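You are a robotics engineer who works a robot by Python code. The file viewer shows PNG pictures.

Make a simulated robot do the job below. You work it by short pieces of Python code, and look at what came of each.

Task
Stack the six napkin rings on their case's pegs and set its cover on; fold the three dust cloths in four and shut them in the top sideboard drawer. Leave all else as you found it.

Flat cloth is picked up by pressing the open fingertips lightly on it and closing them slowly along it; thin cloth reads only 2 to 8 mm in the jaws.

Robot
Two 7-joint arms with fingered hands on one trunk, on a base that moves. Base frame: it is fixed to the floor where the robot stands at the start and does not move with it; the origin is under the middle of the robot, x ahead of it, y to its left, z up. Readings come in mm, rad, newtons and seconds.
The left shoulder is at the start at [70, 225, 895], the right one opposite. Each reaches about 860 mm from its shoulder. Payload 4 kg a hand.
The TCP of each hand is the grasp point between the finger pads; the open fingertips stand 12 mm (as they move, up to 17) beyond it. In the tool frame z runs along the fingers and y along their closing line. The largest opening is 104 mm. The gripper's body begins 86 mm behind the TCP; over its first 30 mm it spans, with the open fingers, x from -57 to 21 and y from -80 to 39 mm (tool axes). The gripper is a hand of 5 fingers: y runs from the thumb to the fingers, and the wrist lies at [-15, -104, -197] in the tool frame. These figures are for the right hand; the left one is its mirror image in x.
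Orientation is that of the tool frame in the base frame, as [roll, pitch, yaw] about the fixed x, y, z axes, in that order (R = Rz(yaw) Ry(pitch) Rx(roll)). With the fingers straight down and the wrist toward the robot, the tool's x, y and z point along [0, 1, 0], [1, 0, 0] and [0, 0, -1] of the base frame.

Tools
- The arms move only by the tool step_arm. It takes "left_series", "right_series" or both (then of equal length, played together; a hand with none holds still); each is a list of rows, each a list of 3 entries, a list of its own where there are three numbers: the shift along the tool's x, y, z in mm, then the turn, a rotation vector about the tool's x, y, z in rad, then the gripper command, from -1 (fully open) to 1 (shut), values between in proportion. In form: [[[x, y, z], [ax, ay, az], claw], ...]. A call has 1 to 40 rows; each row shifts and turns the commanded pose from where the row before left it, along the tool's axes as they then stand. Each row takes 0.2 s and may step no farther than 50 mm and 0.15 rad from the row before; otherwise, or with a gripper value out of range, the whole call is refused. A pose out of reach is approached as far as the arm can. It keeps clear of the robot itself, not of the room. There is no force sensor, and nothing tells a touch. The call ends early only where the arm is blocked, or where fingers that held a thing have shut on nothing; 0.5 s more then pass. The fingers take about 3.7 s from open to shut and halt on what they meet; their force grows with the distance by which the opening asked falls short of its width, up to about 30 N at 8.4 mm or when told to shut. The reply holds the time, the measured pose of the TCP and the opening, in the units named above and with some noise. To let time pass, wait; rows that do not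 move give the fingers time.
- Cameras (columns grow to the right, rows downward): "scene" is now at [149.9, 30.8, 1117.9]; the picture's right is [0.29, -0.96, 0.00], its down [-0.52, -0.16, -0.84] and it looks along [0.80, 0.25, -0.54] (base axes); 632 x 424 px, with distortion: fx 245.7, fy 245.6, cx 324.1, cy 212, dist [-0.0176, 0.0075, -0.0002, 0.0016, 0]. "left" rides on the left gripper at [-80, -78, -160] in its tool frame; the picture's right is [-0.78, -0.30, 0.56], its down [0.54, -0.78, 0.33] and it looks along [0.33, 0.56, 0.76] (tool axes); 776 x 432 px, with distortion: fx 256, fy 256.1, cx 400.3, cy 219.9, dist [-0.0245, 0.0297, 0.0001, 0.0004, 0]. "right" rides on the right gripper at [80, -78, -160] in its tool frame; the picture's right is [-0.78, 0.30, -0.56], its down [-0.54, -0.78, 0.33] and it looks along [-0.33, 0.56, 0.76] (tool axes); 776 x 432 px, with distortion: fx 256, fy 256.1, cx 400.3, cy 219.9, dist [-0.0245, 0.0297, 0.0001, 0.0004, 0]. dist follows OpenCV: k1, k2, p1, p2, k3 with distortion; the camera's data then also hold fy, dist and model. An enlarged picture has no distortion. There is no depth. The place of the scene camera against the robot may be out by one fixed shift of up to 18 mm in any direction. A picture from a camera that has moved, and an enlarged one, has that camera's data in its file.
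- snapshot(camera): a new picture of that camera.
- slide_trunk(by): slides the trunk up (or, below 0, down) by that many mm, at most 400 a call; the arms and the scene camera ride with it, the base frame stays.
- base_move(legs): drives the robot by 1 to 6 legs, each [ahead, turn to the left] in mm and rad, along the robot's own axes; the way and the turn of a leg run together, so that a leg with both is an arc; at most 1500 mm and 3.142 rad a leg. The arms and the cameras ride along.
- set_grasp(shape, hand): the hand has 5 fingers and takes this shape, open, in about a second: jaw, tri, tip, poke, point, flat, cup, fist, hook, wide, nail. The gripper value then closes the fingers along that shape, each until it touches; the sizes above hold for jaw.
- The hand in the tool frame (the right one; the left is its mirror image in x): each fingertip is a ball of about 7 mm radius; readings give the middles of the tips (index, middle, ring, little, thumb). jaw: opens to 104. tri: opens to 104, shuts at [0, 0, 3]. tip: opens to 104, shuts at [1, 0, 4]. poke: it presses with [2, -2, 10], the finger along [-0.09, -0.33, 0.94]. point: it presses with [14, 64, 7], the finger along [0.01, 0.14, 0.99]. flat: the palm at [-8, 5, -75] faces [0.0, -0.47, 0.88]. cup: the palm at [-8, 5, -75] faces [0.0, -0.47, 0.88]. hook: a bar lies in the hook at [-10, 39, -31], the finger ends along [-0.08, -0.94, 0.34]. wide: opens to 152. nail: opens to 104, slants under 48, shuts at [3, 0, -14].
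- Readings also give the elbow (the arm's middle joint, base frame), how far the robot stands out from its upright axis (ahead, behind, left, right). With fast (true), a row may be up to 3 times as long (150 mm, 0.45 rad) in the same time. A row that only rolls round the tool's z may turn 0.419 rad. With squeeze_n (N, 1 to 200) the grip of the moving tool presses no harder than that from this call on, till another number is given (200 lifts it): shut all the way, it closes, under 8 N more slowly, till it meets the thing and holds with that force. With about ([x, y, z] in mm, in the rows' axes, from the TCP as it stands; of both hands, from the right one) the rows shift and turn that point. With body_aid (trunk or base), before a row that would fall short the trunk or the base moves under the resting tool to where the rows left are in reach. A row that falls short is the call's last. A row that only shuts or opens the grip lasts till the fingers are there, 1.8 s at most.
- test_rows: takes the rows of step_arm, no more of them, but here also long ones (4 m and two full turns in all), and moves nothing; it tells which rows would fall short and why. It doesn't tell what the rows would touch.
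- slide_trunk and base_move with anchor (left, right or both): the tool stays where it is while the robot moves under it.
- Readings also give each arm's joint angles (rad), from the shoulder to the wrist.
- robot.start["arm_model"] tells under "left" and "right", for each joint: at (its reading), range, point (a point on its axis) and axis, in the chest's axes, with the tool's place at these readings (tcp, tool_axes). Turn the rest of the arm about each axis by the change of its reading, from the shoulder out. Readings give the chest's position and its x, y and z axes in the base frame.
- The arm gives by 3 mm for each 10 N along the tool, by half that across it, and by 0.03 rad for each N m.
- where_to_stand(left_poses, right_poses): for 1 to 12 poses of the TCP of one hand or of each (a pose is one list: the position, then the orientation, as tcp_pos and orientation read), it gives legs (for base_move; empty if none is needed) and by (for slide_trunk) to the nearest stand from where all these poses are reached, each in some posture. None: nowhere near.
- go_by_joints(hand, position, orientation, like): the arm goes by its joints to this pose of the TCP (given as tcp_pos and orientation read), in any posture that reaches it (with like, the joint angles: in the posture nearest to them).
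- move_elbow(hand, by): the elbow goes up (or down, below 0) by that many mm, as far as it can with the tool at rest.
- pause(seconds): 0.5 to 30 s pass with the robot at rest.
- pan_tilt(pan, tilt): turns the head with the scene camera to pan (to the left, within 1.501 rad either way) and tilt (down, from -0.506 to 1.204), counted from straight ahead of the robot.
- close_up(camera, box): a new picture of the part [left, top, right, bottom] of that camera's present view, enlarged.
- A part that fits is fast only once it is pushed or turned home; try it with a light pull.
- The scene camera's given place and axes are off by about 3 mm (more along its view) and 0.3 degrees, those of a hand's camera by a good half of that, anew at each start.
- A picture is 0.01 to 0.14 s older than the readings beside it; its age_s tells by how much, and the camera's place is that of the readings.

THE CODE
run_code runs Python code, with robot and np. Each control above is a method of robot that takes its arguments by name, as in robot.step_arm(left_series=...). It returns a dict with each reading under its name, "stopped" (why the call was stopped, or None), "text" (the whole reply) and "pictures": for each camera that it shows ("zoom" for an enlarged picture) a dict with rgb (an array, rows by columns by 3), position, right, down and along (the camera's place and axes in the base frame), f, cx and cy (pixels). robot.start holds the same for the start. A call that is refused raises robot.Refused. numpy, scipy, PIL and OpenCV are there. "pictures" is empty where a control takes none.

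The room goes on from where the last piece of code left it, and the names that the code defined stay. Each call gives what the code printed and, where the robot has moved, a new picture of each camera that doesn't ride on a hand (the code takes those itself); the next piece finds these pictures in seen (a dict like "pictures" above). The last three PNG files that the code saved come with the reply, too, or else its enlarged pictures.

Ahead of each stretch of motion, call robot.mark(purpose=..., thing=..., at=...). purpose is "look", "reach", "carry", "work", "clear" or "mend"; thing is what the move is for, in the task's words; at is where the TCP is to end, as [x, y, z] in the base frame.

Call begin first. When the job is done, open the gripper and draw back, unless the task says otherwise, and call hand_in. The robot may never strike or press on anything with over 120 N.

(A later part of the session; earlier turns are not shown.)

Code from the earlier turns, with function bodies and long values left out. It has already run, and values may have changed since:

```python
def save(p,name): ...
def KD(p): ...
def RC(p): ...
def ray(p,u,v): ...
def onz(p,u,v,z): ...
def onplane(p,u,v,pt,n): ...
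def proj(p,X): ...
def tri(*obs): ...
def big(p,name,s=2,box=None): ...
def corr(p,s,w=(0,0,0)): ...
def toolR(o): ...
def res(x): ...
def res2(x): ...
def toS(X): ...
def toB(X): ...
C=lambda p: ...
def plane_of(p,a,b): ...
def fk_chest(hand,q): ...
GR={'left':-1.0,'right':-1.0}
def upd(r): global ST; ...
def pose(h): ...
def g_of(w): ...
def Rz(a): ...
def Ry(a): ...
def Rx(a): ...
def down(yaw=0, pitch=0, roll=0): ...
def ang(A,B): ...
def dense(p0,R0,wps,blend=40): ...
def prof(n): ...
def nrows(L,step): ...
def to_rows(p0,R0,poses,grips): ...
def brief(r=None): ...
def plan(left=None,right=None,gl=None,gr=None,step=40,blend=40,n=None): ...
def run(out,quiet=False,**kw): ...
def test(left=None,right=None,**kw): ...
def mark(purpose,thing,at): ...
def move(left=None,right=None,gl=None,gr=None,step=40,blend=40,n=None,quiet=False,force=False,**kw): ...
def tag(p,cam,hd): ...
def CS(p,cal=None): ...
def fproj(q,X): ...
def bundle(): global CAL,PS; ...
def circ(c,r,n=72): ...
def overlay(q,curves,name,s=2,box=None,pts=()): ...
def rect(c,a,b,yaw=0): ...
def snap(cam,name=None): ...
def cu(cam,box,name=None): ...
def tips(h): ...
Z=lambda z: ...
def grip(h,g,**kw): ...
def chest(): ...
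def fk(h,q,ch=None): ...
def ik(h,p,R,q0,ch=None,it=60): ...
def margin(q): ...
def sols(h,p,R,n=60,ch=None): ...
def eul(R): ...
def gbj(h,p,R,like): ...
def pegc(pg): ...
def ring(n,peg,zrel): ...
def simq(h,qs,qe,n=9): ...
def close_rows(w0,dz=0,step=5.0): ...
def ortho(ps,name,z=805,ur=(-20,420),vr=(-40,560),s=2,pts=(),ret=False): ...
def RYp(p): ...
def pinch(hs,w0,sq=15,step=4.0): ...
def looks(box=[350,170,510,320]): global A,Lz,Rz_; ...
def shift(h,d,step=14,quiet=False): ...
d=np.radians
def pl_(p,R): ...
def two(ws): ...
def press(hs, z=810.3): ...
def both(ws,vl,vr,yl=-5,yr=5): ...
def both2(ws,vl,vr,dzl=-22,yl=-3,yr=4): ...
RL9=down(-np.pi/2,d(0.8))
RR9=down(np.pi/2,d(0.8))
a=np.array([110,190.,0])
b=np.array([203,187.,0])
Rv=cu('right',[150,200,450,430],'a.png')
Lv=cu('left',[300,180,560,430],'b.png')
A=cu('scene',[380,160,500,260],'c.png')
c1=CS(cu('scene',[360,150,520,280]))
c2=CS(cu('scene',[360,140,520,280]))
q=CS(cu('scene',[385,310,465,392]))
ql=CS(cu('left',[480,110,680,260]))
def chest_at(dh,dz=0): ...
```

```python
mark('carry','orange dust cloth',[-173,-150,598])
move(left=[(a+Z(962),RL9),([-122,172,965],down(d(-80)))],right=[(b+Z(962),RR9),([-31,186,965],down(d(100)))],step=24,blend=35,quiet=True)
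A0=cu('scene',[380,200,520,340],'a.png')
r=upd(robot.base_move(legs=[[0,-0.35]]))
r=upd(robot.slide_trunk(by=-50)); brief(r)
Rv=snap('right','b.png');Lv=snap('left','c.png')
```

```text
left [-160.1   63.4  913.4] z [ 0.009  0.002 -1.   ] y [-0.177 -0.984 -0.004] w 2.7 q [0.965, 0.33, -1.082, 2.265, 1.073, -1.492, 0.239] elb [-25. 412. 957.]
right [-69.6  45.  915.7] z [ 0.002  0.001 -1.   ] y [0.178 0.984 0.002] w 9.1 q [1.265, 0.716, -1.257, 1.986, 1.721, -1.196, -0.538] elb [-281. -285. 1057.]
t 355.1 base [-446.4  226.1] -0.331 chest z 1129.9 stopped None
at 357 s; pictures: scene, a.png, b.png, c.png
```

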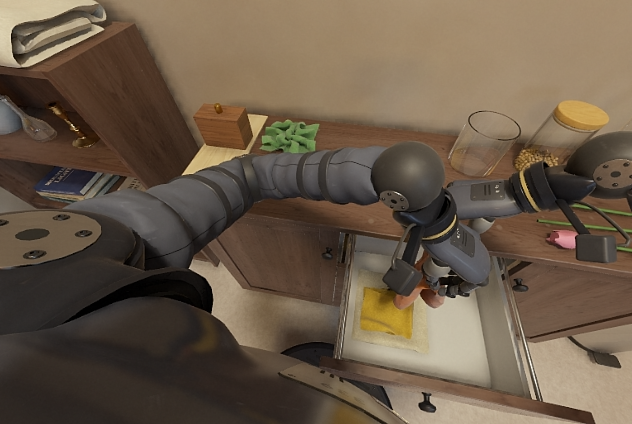

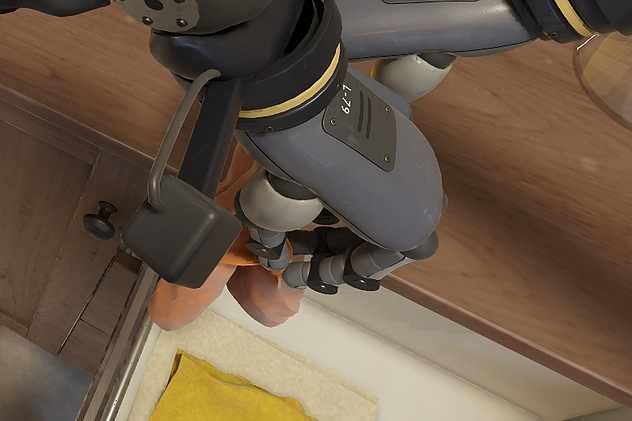

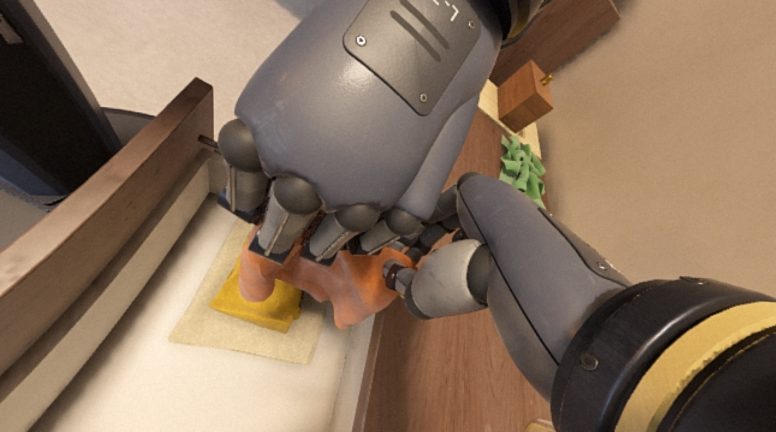

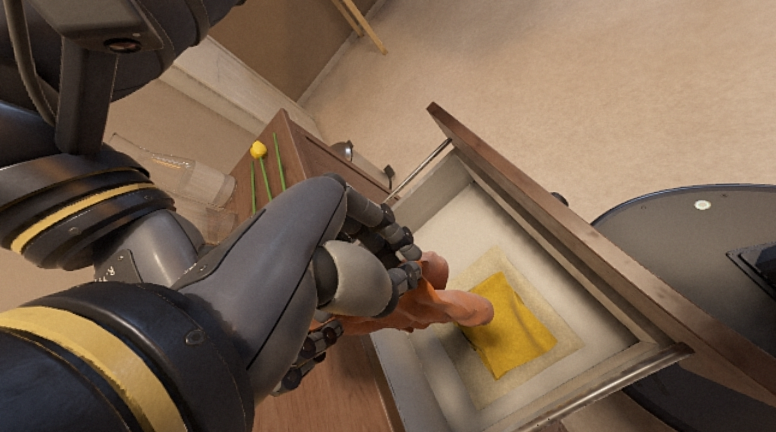

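```python
A=cu('scene',[380,250,480,330],'a.png');R2=cu('right',[210,220,410,350],'b.png');L2=cu('left',[300,230,520,360],'c.png')
```

```text
at 357 s; pictures: a.png, b.png, c.png
```

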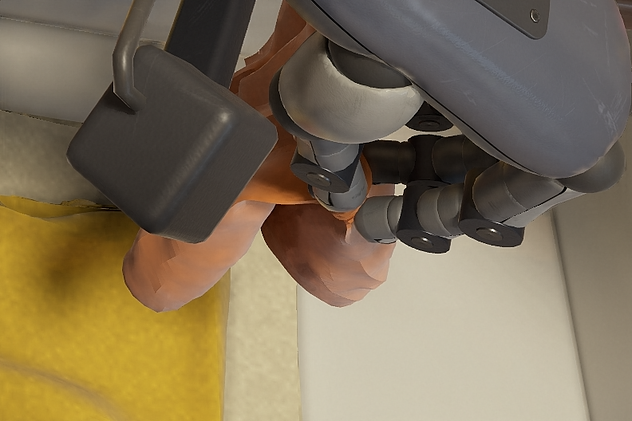

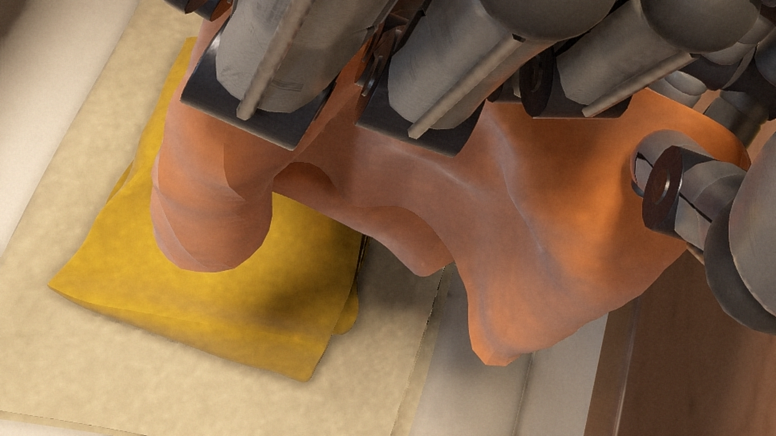

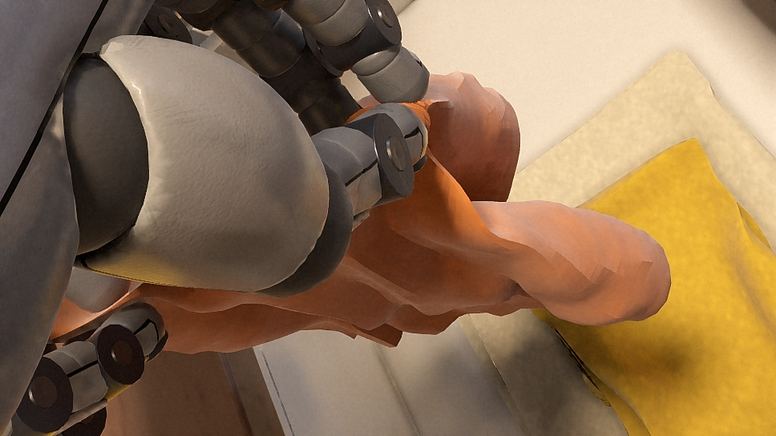

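```python
print('left tube',tri((CS(A),155,280),(CS(L2),645,275)))
print('right tube',tri((CS(A),330,275),(CS(R2),212,235),(CS(L2),495,150)))
print('far R top',tri((CS(R2),495,362),(CS(A),395,185)))
print(pose('left')[0])
```

```text
left tube (array([-172.498,  103.821,  834.223]), [0.3, 0.3])
right tube (array([-142.693,   26.142,  782.86 ]), [3.4, 0.4, 3.3])
far R top (array([-87.434,   4.836, 815.553]), [25.1, 25.1])
[-160.099   63.392  913.4  ]
at 357 s; pictures: none, as the robot has not moved
```

```python
def lay(ws,du=93):
    return dict(left=[([w[0],w[1],w[2]],down(d(-98),d(w[3]))) for w in ws],right=[([w[0]+du,w[1]-2,w[2]],down(d(90),d(-w[3]))) for w in ws])
move(**lay([(-173,85,790,0),(-173,72,742,0),(-173,-5,728,5),(-173,-70,672,15)]),step=18,blend=12)
A=cu('scene',[340,230,540,400],'c.png');Rv=snap('right','a.png');Lv=snap('left','b.png')
```

```text
left [-173.8  -69.3  671.4] z [-0.037 -0.253 -0.967] y [-0.138 -0.957  0.256] w 2.7 q [0.562, 0.164, -1.353, 1.59, 0.675, -0.665, -0.119] elb [-126.  388.  854.]
right [-80.4 -71.9 670.7] z [-0.002 -0.261 -0.965] y [-0.002  0.965 -0.261] w 6.1 q [0.983, 0.73, -1.503, 1.623, 1.461, -1.077, -1.094] elb [-316. -276.  987.]
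t 361.3 base [-446.4  226.1] -0.331 chest z 1129.5 stopped None
["left joints allow a turn about the tool's z of: [1.222, -0.873]", "right joints allow a turn about the tool's z of: [1.745, -2.618]"]
at 361 s; pictures: scene, c.png, a.png, b.png
```

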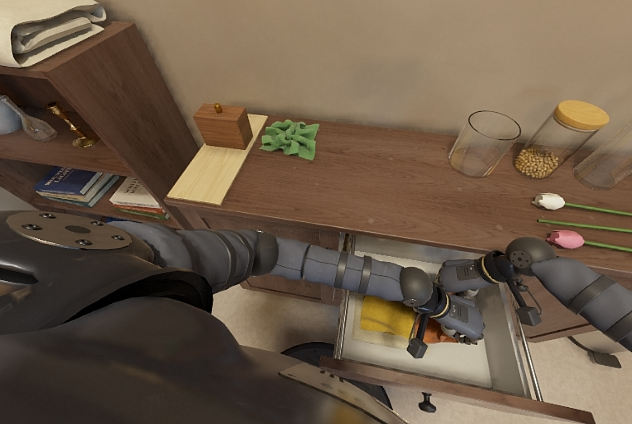

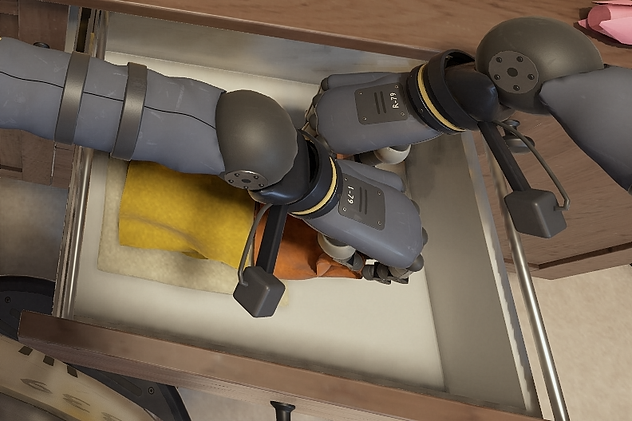

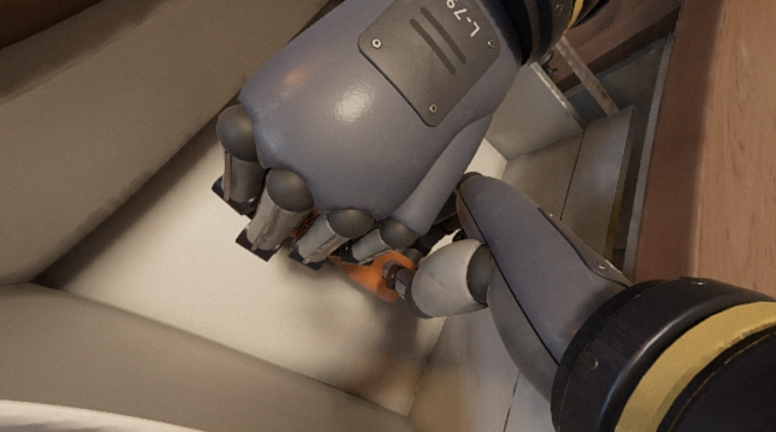

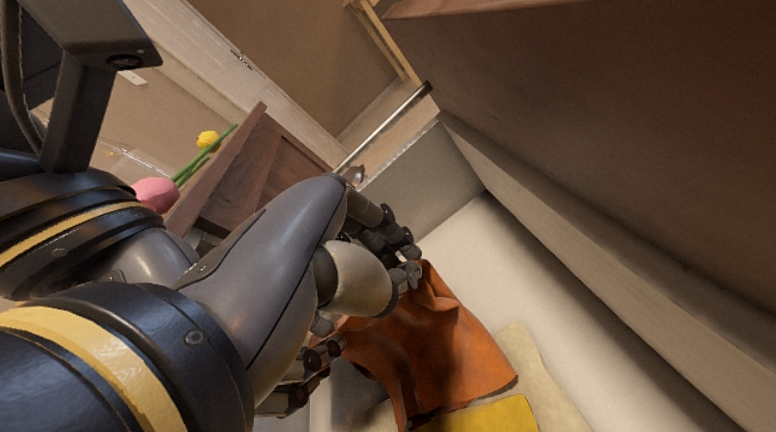

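```python
import inspect
brief()
pl=snap('left','l.png'); pr=snap('right','r.png'); ps=snap('scene','s.png')
```

```text
left [-173.8  -69.3  671.4] z [-0.037 -0.253 -0.967] y [-0.138 -0.957  0.256] w 2.7 q [0.562, 0.164, -1.353, 1.59, 0.675, -0.665, -0.119] elb [-126.  388.  854.]
right [-80.4 -71.9 670.7] z [-0.002 -0.261 -0.965] y [-0.002  0.965 -0.261] w 6.1 q [0.983, 0.73, -1.503, 1.623, 1.461, -1.077, -1.094] elb [-316. -276.  987.]
t 361.3 base [-446.4  226.1] -0.331 chest z 1129.5 stopped None
at 361 s; pictures: l.png, r.png, s.png
```

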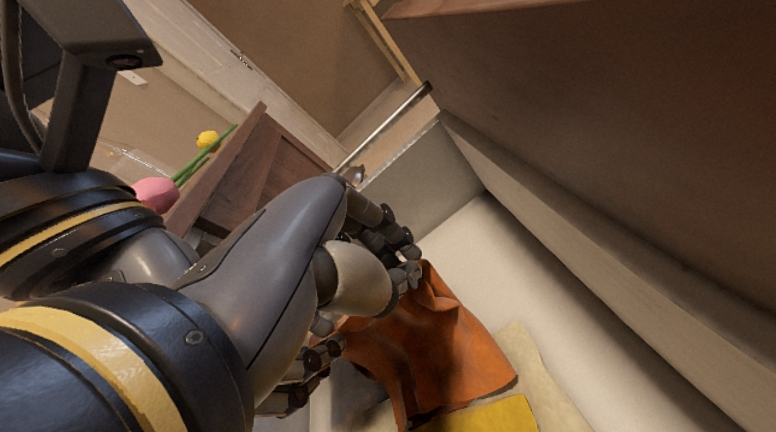

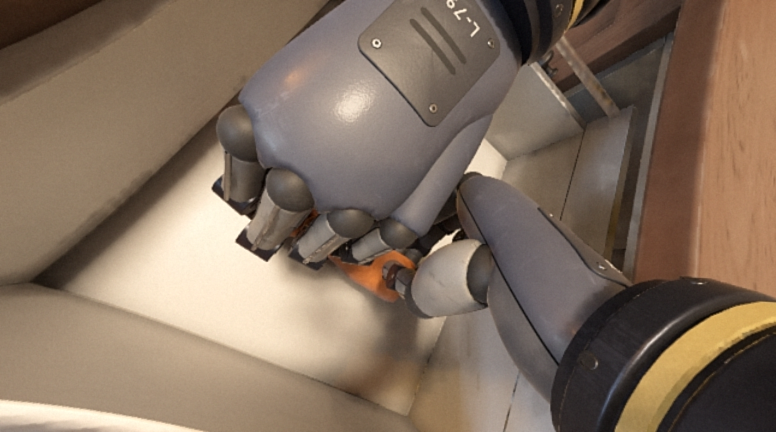

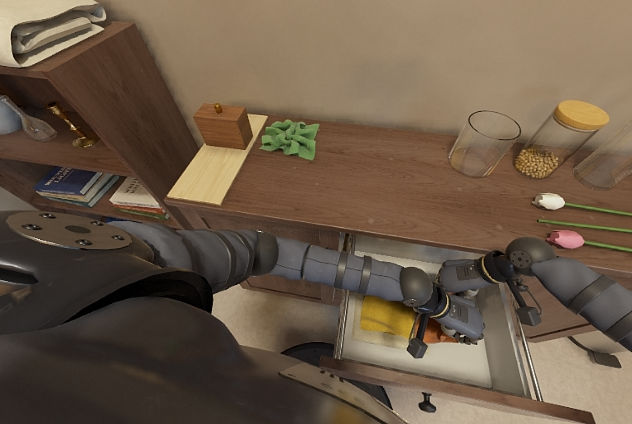

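```python
mark('carry','orange dust cloth',[-173,-150,598])
move(**lay([(-173,-110,630,24),(-173,-146,598,30)]),step=14)
pl=snap('left','l.png'); pr=snap('right','r.png'); ps=snap('scene','s.png')
big(pl,'l.png',2,(250,180,650,432))
```

```text
left [-172.6 -147.   599.3] z [-0.068 -0.495 -0.866] y [-0.116 -0.858  0.5  ] w 2.7 q [0.82, -0.106, -1.974, 0.977, 1.213, 0.199, -0.18] elb [-104.  288.  901.]
right [ -80.2 -147.4  598.6] z [ 0.001 -0.497 -0.868] y [ 0.002  0.868 -0.497] w 6.1 q [0.937, 0.675, -1.592, 1.421, 1.232, -1.04, -1.098] elb [-310. -263.  970.]
t 363.7 base [-446.4  226.1] -0.331 chest z 1129.5 stopped None
["left joints allow a turn about the tool's z of: [0.349, 0.0]", "right joints allow a turn about the tool's z of: [1.745, -2.443]"]
at 364 s; pictures: scene, r.png, s.png, l.png
```

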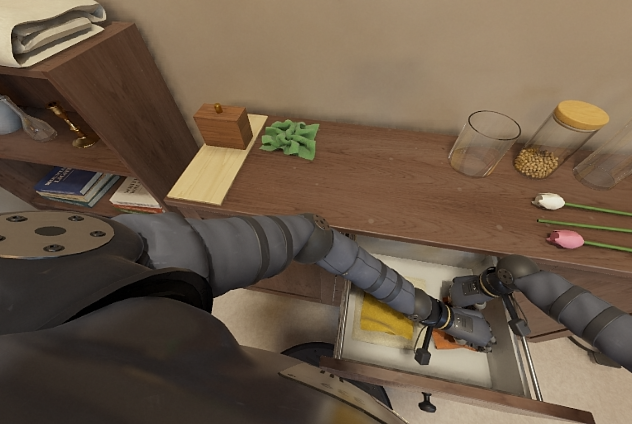

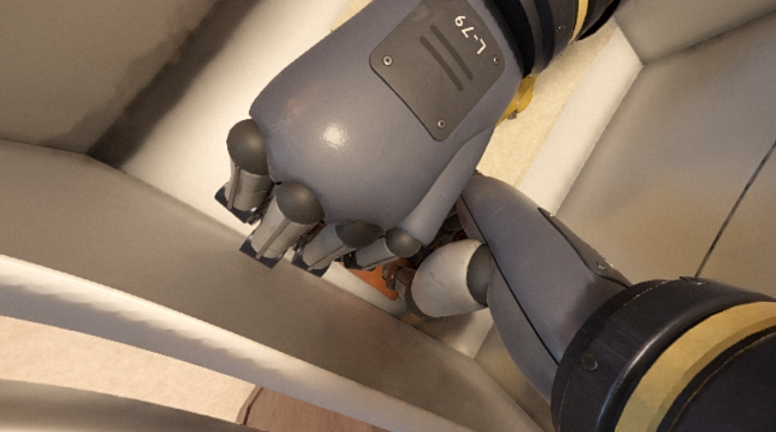

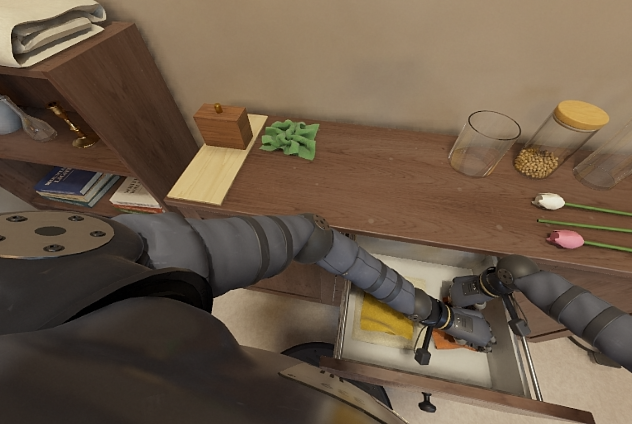

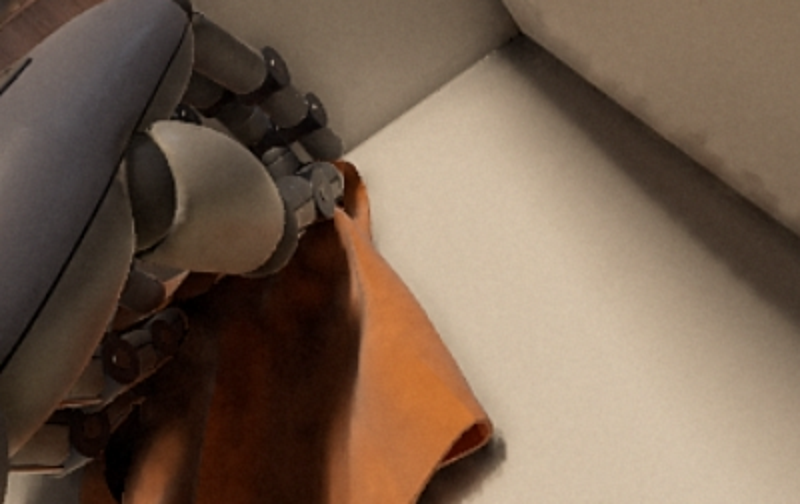

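```python
z1=cu('left',[330,240,560,432],'z1.png')
z2=cu('scene',[350,270,520,384],'z2.png')
ortho([pl],'o.png',z=580,ur=(-280,-20),vr=(-200,100),s=3)
```

```text
at 364 s; pictures: z1.png, z2.png, o.png
```

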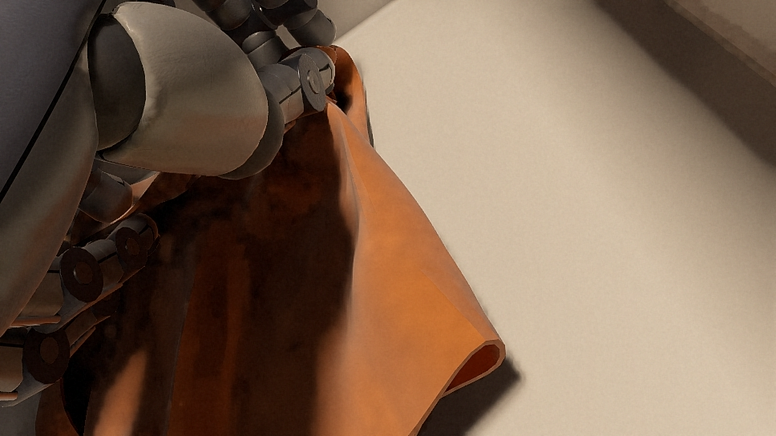

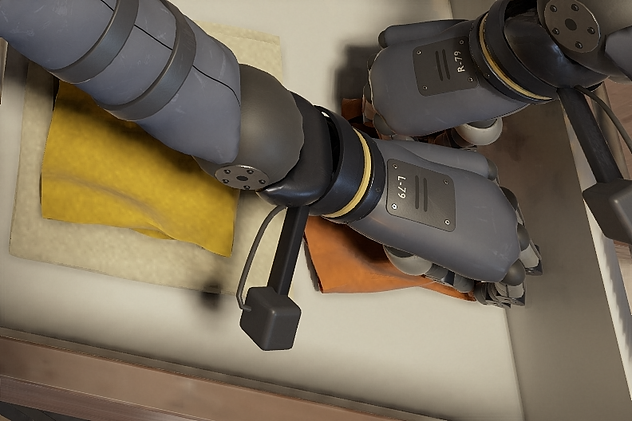

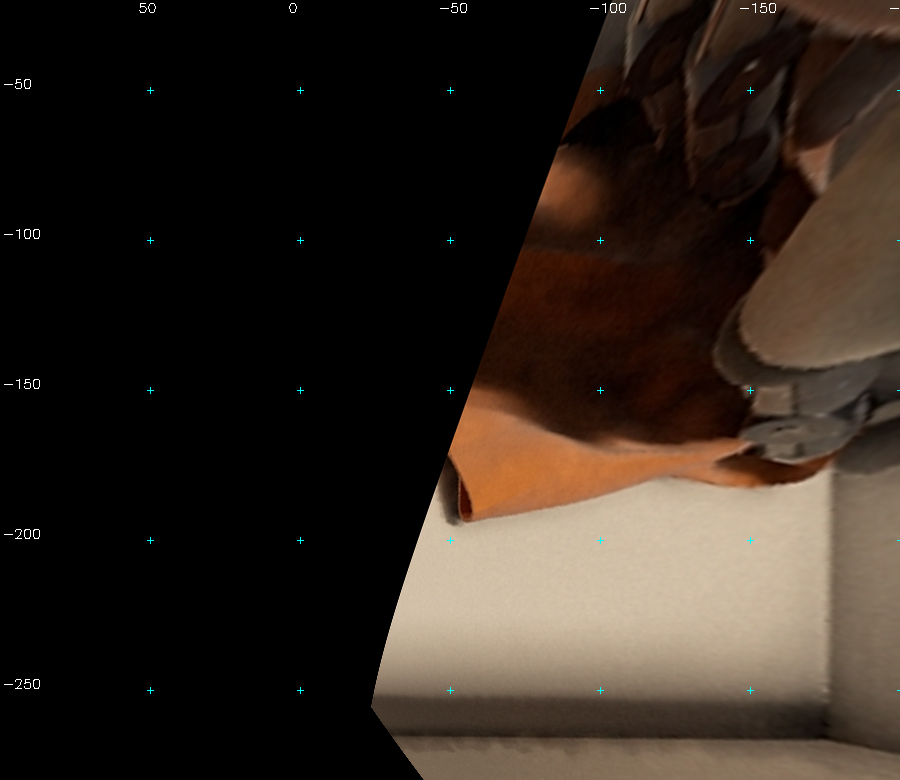

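```python
ortho([z2],'o.png',z=580,ur=(-280,20),vr=(-200,180),s=2.5)
z3=cu('scene',[415,310,475,360],'z3.png')
tips('left');tips('right')
```

```text
at 364 s; pictures: o.png, z3.png
```

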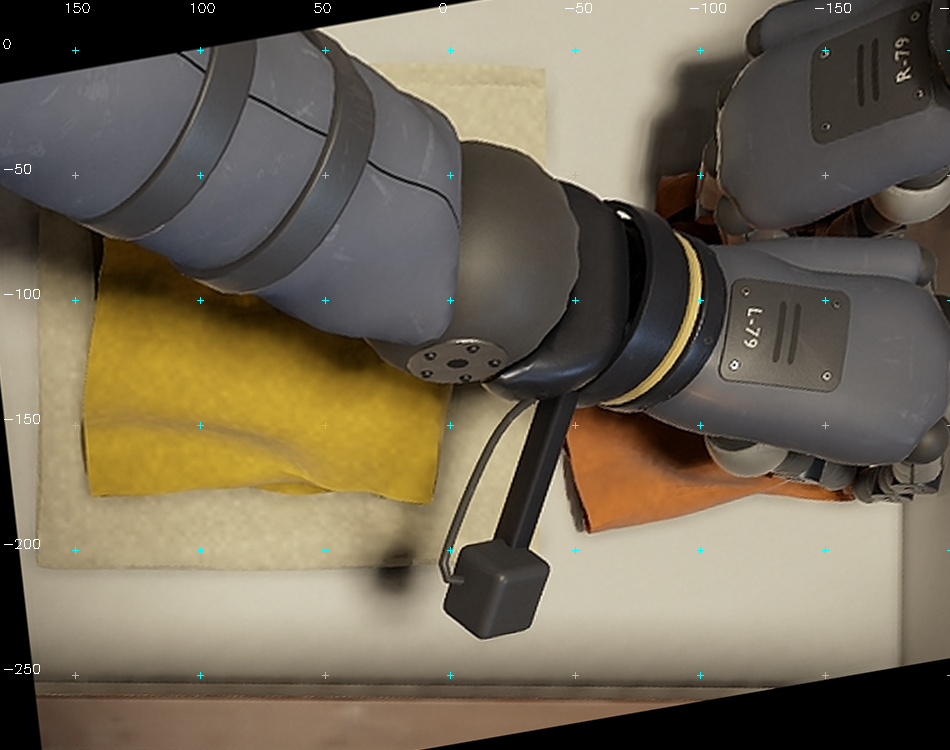

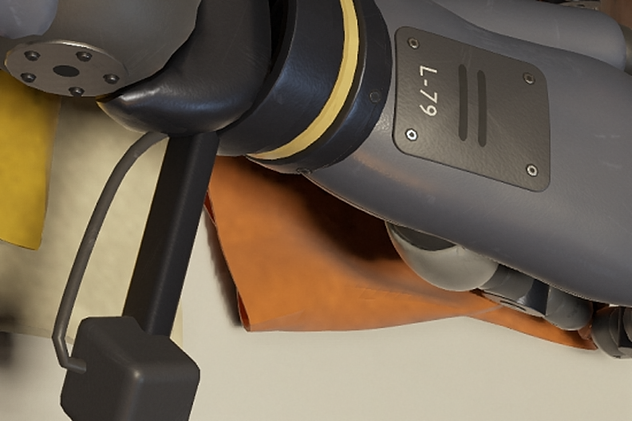

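```python
mark('clear','orange dust cloth',[-173,-60,715])
run({'left_series':[[[0,0,0],[0,0,0],g_of(22)]],'right_series':[[[0,0,0],[0,0,0],g_of(22)]]})
GR['left']=g_of(22);GR['right']=g_of(22)
move(**lay([(-173,-131,625,29)]),step=14)
pl=snap('left','l.png'); 
z1=cu('left',[330,240,560,432],'z1.png')
```

```text
left [-173.  -146.6  599.2] z [-0.068 -0.494 -0.867] y [-0.118 -0.859  0.498] w 22.4 q [0.819, -0.105, -1.97, 0.979, 1.211, 0.195, -0.183] elb [-104.  288.  901.]
right [ -79.8 -147.7  599.1] z [ 0.002 -0.496 -0.869] y [ 0.003  0.869 -0.496] w 22.8 q [0.939, 0.675, -1.59, 1.421, 1.234, -1.04, -1.1] elb [-310. -263.  970.]
t 365.0 base [-446.4  226.1] -0.331 chest z 1129.5 stopped None
["left joints allow a turn about the tool's z of: [0.349, 0.0]", "right joints allow a turn about the tool's z of: [1.745, -2.443]"]
left [-172.3 -130.9  624.3] z [-0.068 -0.487 -0.871] y [-0.115 -0.863  0.491] w 23.6 q [0.712, 0.023, -1.696, 1.168, 1.063, -0.014, -0.284] elb [-108.  333.  879.]
right [ -79.6 -133.1  624.3] z [ 0.002 -0.488 -0.873] y [ 0.001  0.873 -0.488] w 23.2 q [0.969, 0.693, -1.581, 1.508, 1.232, -1.089, -1.042] elb [-309. -268.  979.]
t 366.3 base [-446.4  226.1] -0.331 chest z 1130.3 stopped None
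["left joints allow a turn about the tool's z of: [0.0, 0.0]", "right joints allow a turn about the tool's z of: [1.745, -2.618]"]
at 366 s; pictures: scene, l.png, z1.png
```

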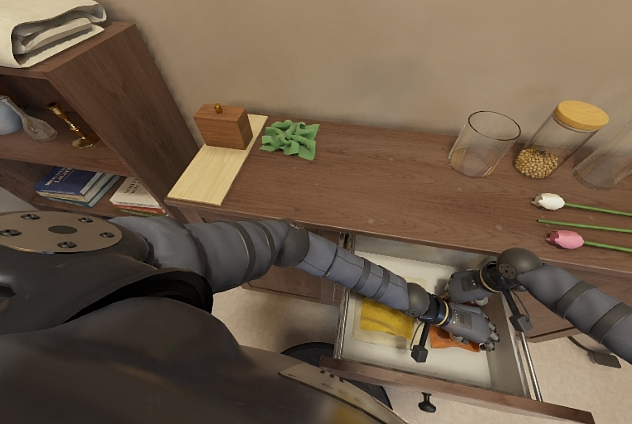

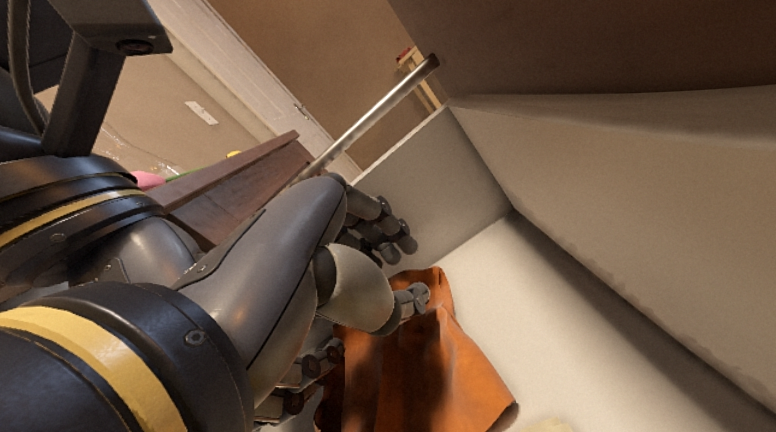

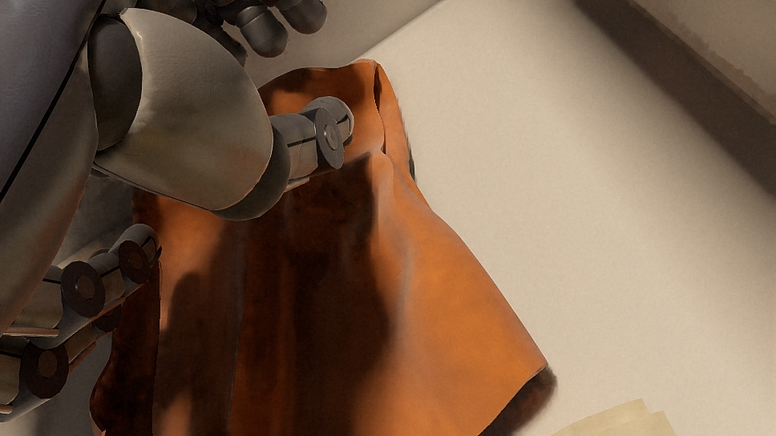

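```python
move(**lay([(-173,-60,700,15),(-173,-10,730,5)]),step=35)
pl=snap('left','l.png'); pr=snap('right'); 
z1=cu('left',[330,200,600,400],'z1.png')
z2=cu('scene',[350,270,520,384],'z2.png')
```

```text
left [-173.2   -9.9  730.5] z [-0.008 -0.087 -0.996] y [-0.143 -0.986  0.087] w 23.6 q [0.632, 0.26, -1.316, 1.894, 0.658, -1.038, 0.038] elb [-101.  413.  871.]
right [-80.6 -12.2 730.1] z [-0.009 -0.088 -0.996] y [-0.005  0.996 -0.087] w 23.2 q [0.998, 0.726, -1.412, 1.737, 1.602, -1.101, -1.047] elb [-312. -277.  992.]
t 368.3 base [-446.4  226.1] -0.331 chest z 1129.9 stopped None
["left joints allow a turn about the tool's z of: [1.222, -1.396]", "right joints allow a turn about the tool's z of: [1.571, -2.618]"]
at 368 s; pictures: scene, l.png, z1.png, z2.png
```

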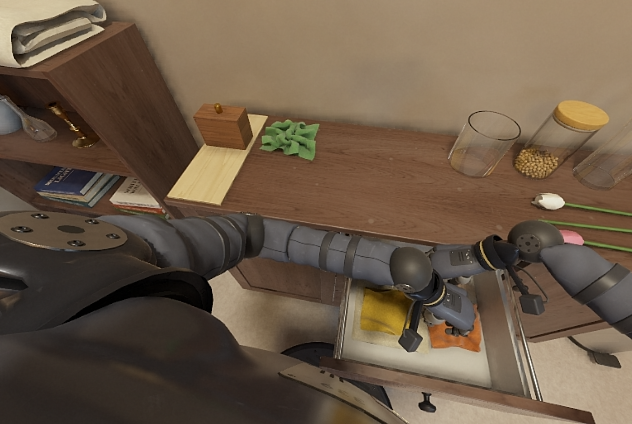

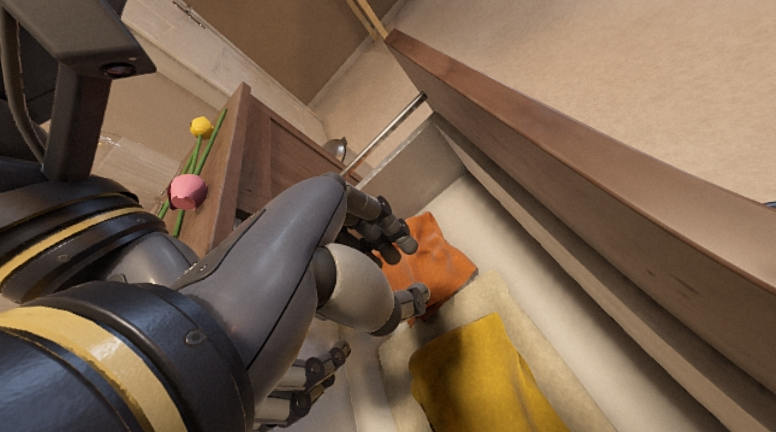

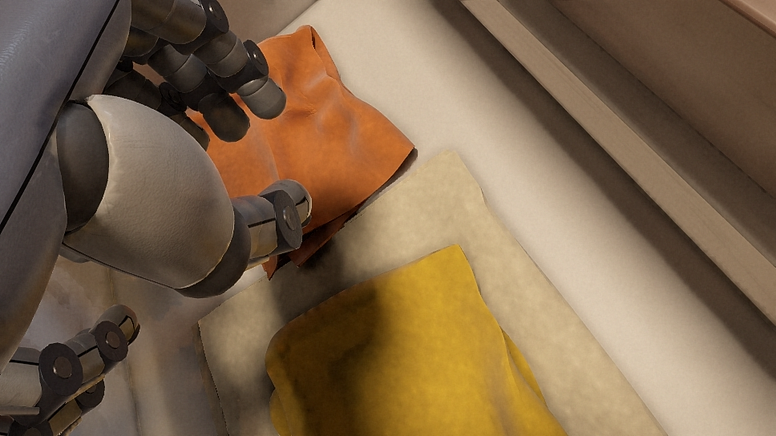

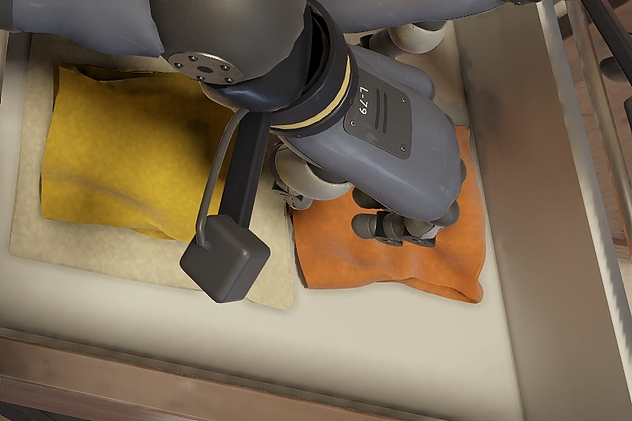

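```python
z1=cu('left',[385,240,495,335],'z1.png')
z3=cu('left',[390,300,600,432],'z3.png')
ortho([pl],'o.png',z=585,ur=(-260,20),vr=(-200,180),s=2.5)
```

```text
at 368 s; pictures: z1.png, z3.png, o.png
```

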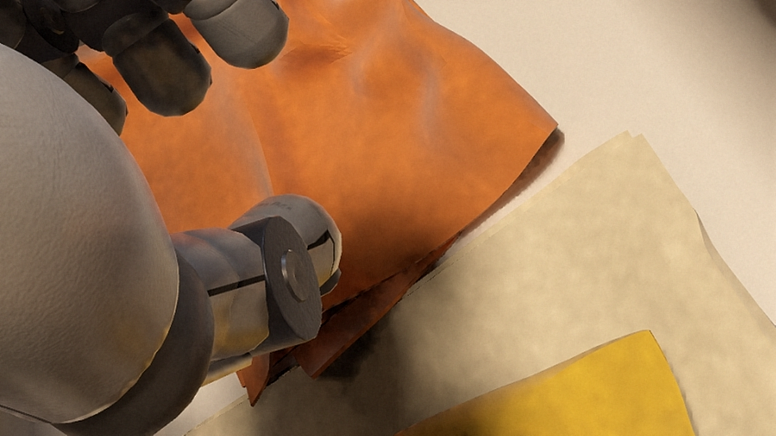

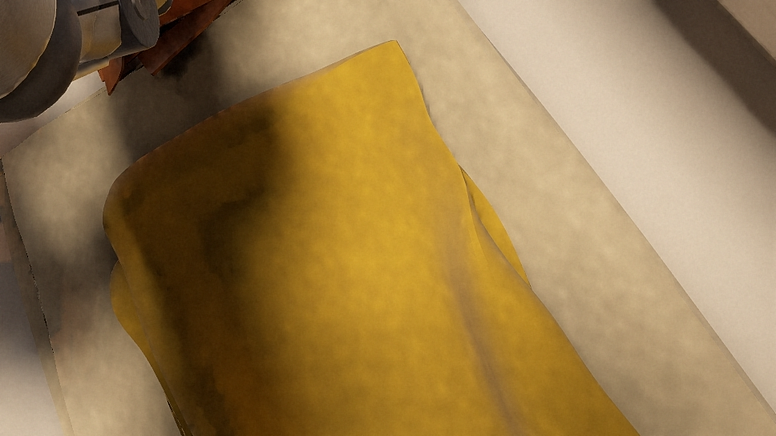

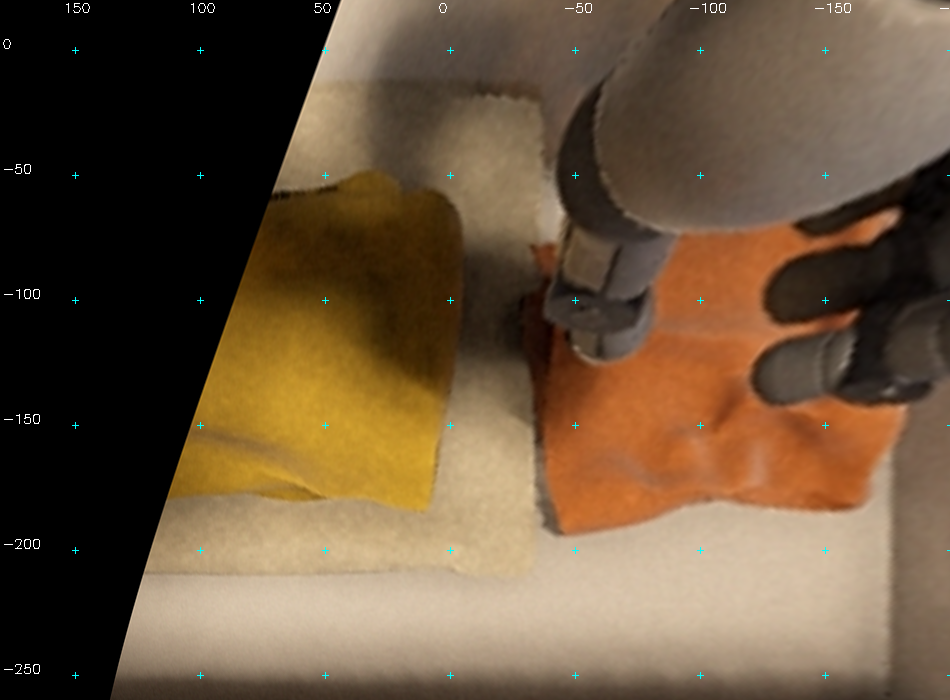

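```python
z1=cu('scene',[352,282,430,342],'z1.png')
ortho([z1],'o.png',z=595,ur=(-220,-20),vr=(-30,180),s=4)
pr=snap('right','r.png')
print(CS(z1)['position'],CS(pl)['position'],CS(pr)['position'])
```

```text
[-321.86   220.908 1301.399] [-238.721   91.628  882.006] [-158.95   -75.225  896.149]
at 368 s; pictures: z1.png, o.png, r.png
```

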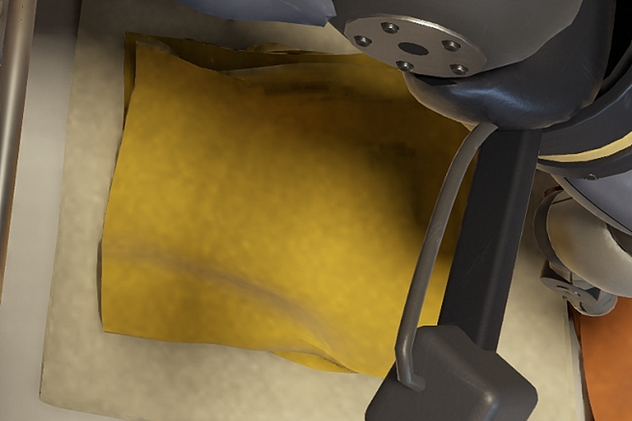

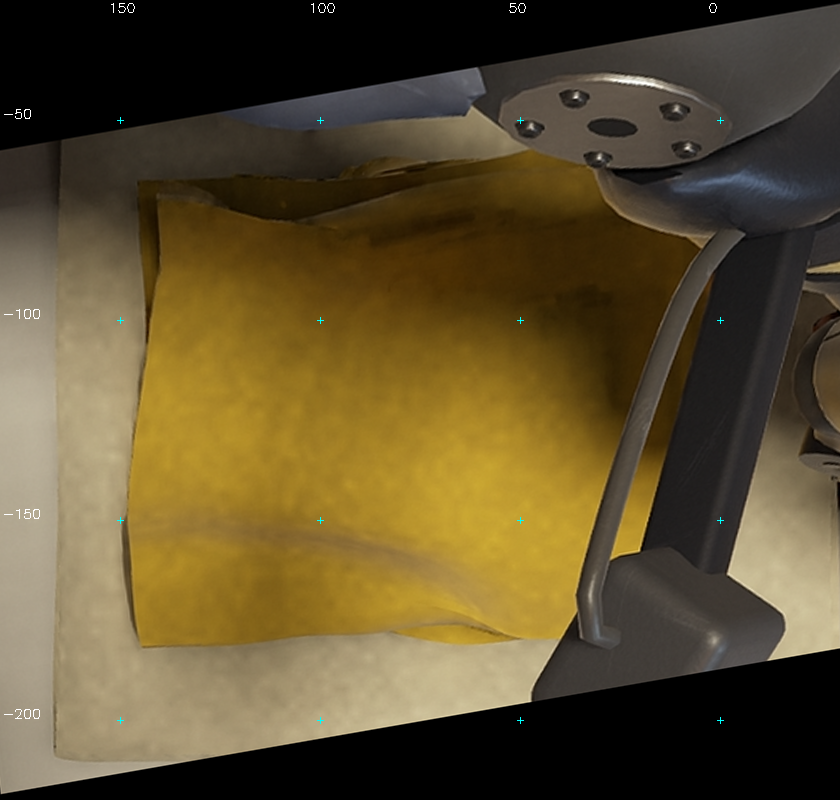

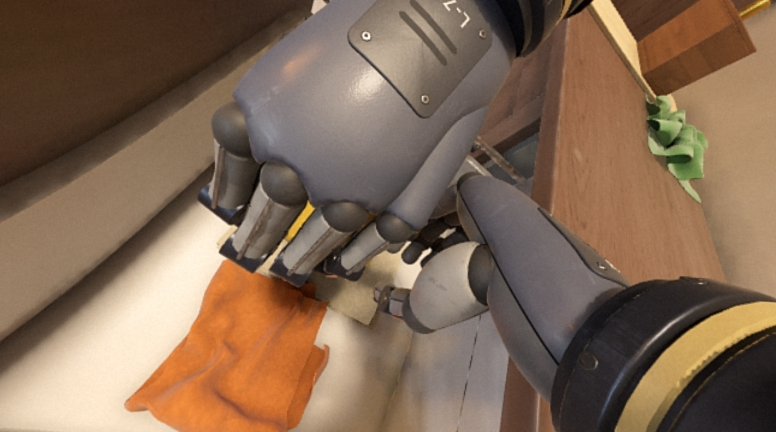

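```python
z1=cu('right',[110,240,370,432],'z1.png')
ortho([pr],'o.png',z=585,ur=(-220,-20),vr=(-200,0),s=4)
z2=cu('right',[250,270,360,432],'z2.png')
```

```text
at 368 s; pictures: z1.png, o.png, z2.png
```

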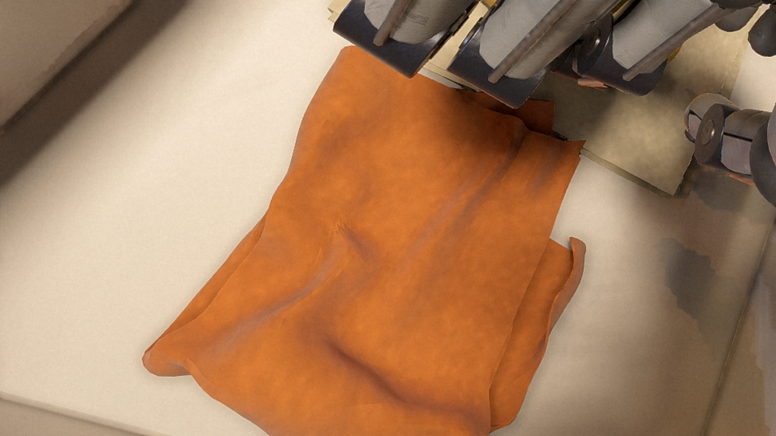

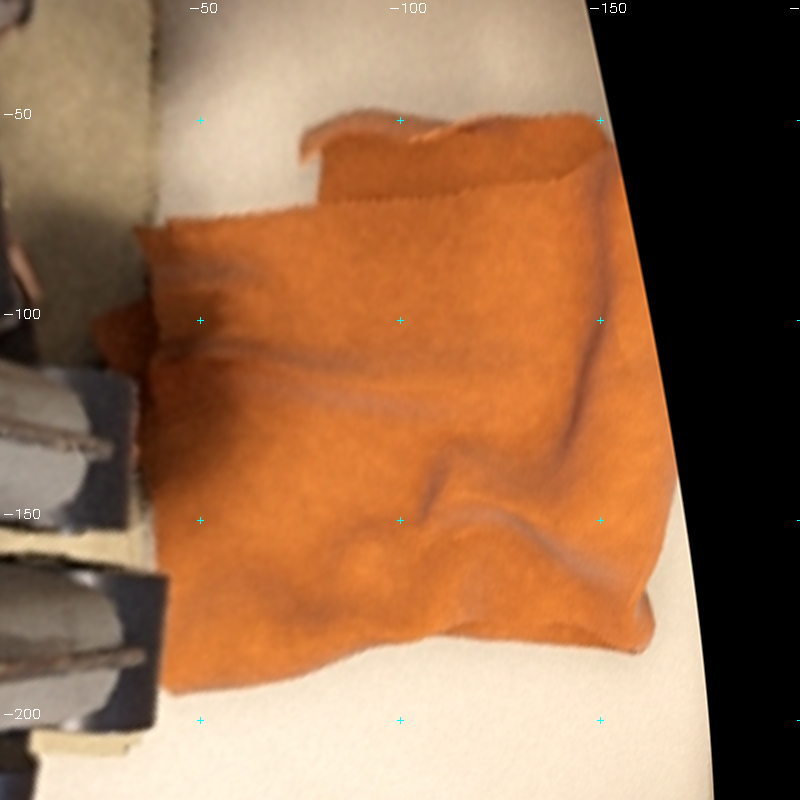

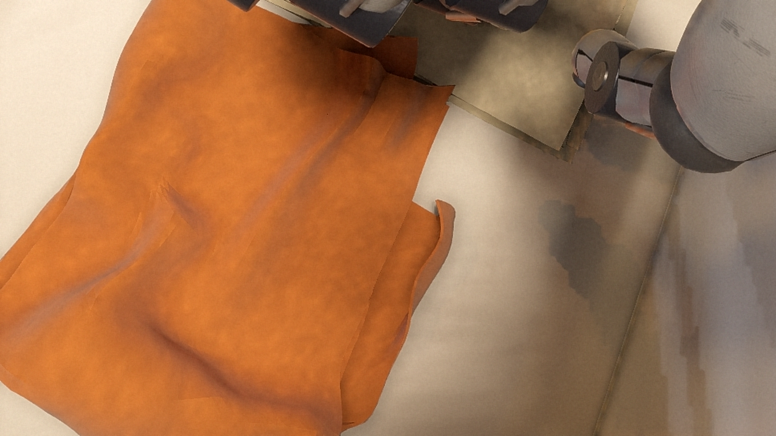

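```python
z1=cu('right',[285,325,350,385],'z1.png')
z2=cu('right',[260,380,330,432],'z2.png')
z3=cu('right',[115,350,200,425],'z3.png')
from PIL import Image
for n in ('z1','z2','z3'):
    im=np.asarray(Image.open(n+'.png')).astype(float)
    Image.fromarray(np.clip(255*(im/255)**0.8*1.1,0,255).astype(np.uint8)).save(n+'.png')
```

```text
at 368 s; pictures: z1.png, z2.png, z3.png
```

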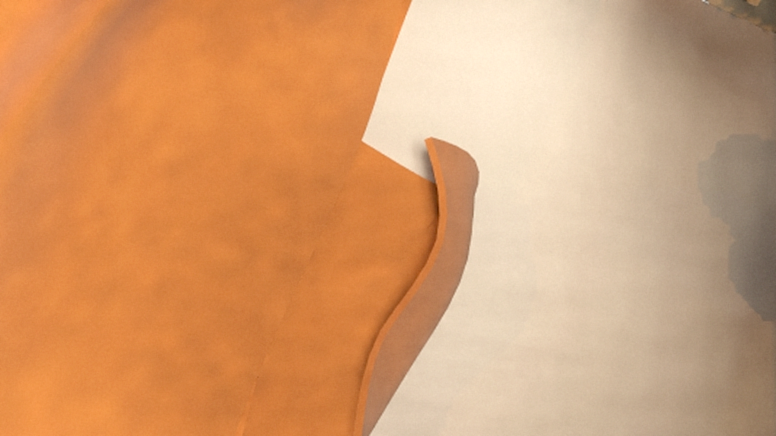

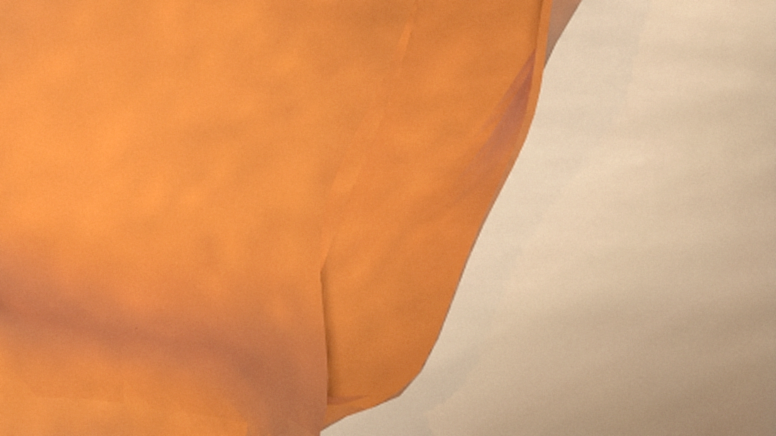

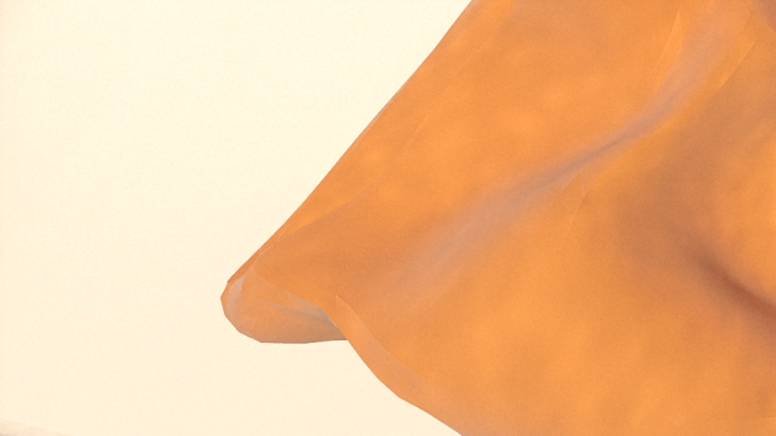

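```python
import cv2
from scipy import ndimage as ndi
def rect(p,z,ur,vr,s):
    q=CS(p)
    us=np.arange(ur[1],ur[0],-1/s); vs=np.arange(vr[1],vr[0],-1/s)
    V,U=np.meshgrid(vs,us)
    P=np.stack([U,V,np.full_like(U,z)],-1)-q['position']
    zz=P@q['along']; x=(P@q['right'])/zz*q['f']+q['cx']; y=(P@q['down'])/zz*q['f']+q['cy']
    im=cv2.remap(q['rgb'].astype(np.float32),x.astype(np.float32),y.astype(np.float32),cv2.INTER_LINEAR,borderValue=(0,0,0))
    return im
zr=cu('right',[110,250,370,432]); zl=cu('left',[350,195,510,335]); zs=cu('scene',[420,300,495,360])
print({k:(v if k!='rgb' else v.shape) for k,v in zr.items()})
ur=(-205,-35);vr=(-190,-15);s=4
a=[rect(p,590,ur,vr,s) for p in (zr,zl,zs)]
Image.fromarray(np.clip(np.hstack(a),0,255).astype(np.uint8)).resize((1575,510)).save('o.png')
```

```text
{'position': array([510.1,  38.2, 896.8]), 'right': array([0.435, 0.733, 0.522]), 'down': array([ 0.9  , -0.342, -0.269]), 'along': array([-0.019,  0.588, -0.809]), 'f': 610.3, 'cx': 764.8, 'cy': -70.6, 'age_s': 0.033, 'rgb': (436, 776, 3), 'cam': 'right', 'hd': 0.285}
at 368 s; pictures: o.png
```

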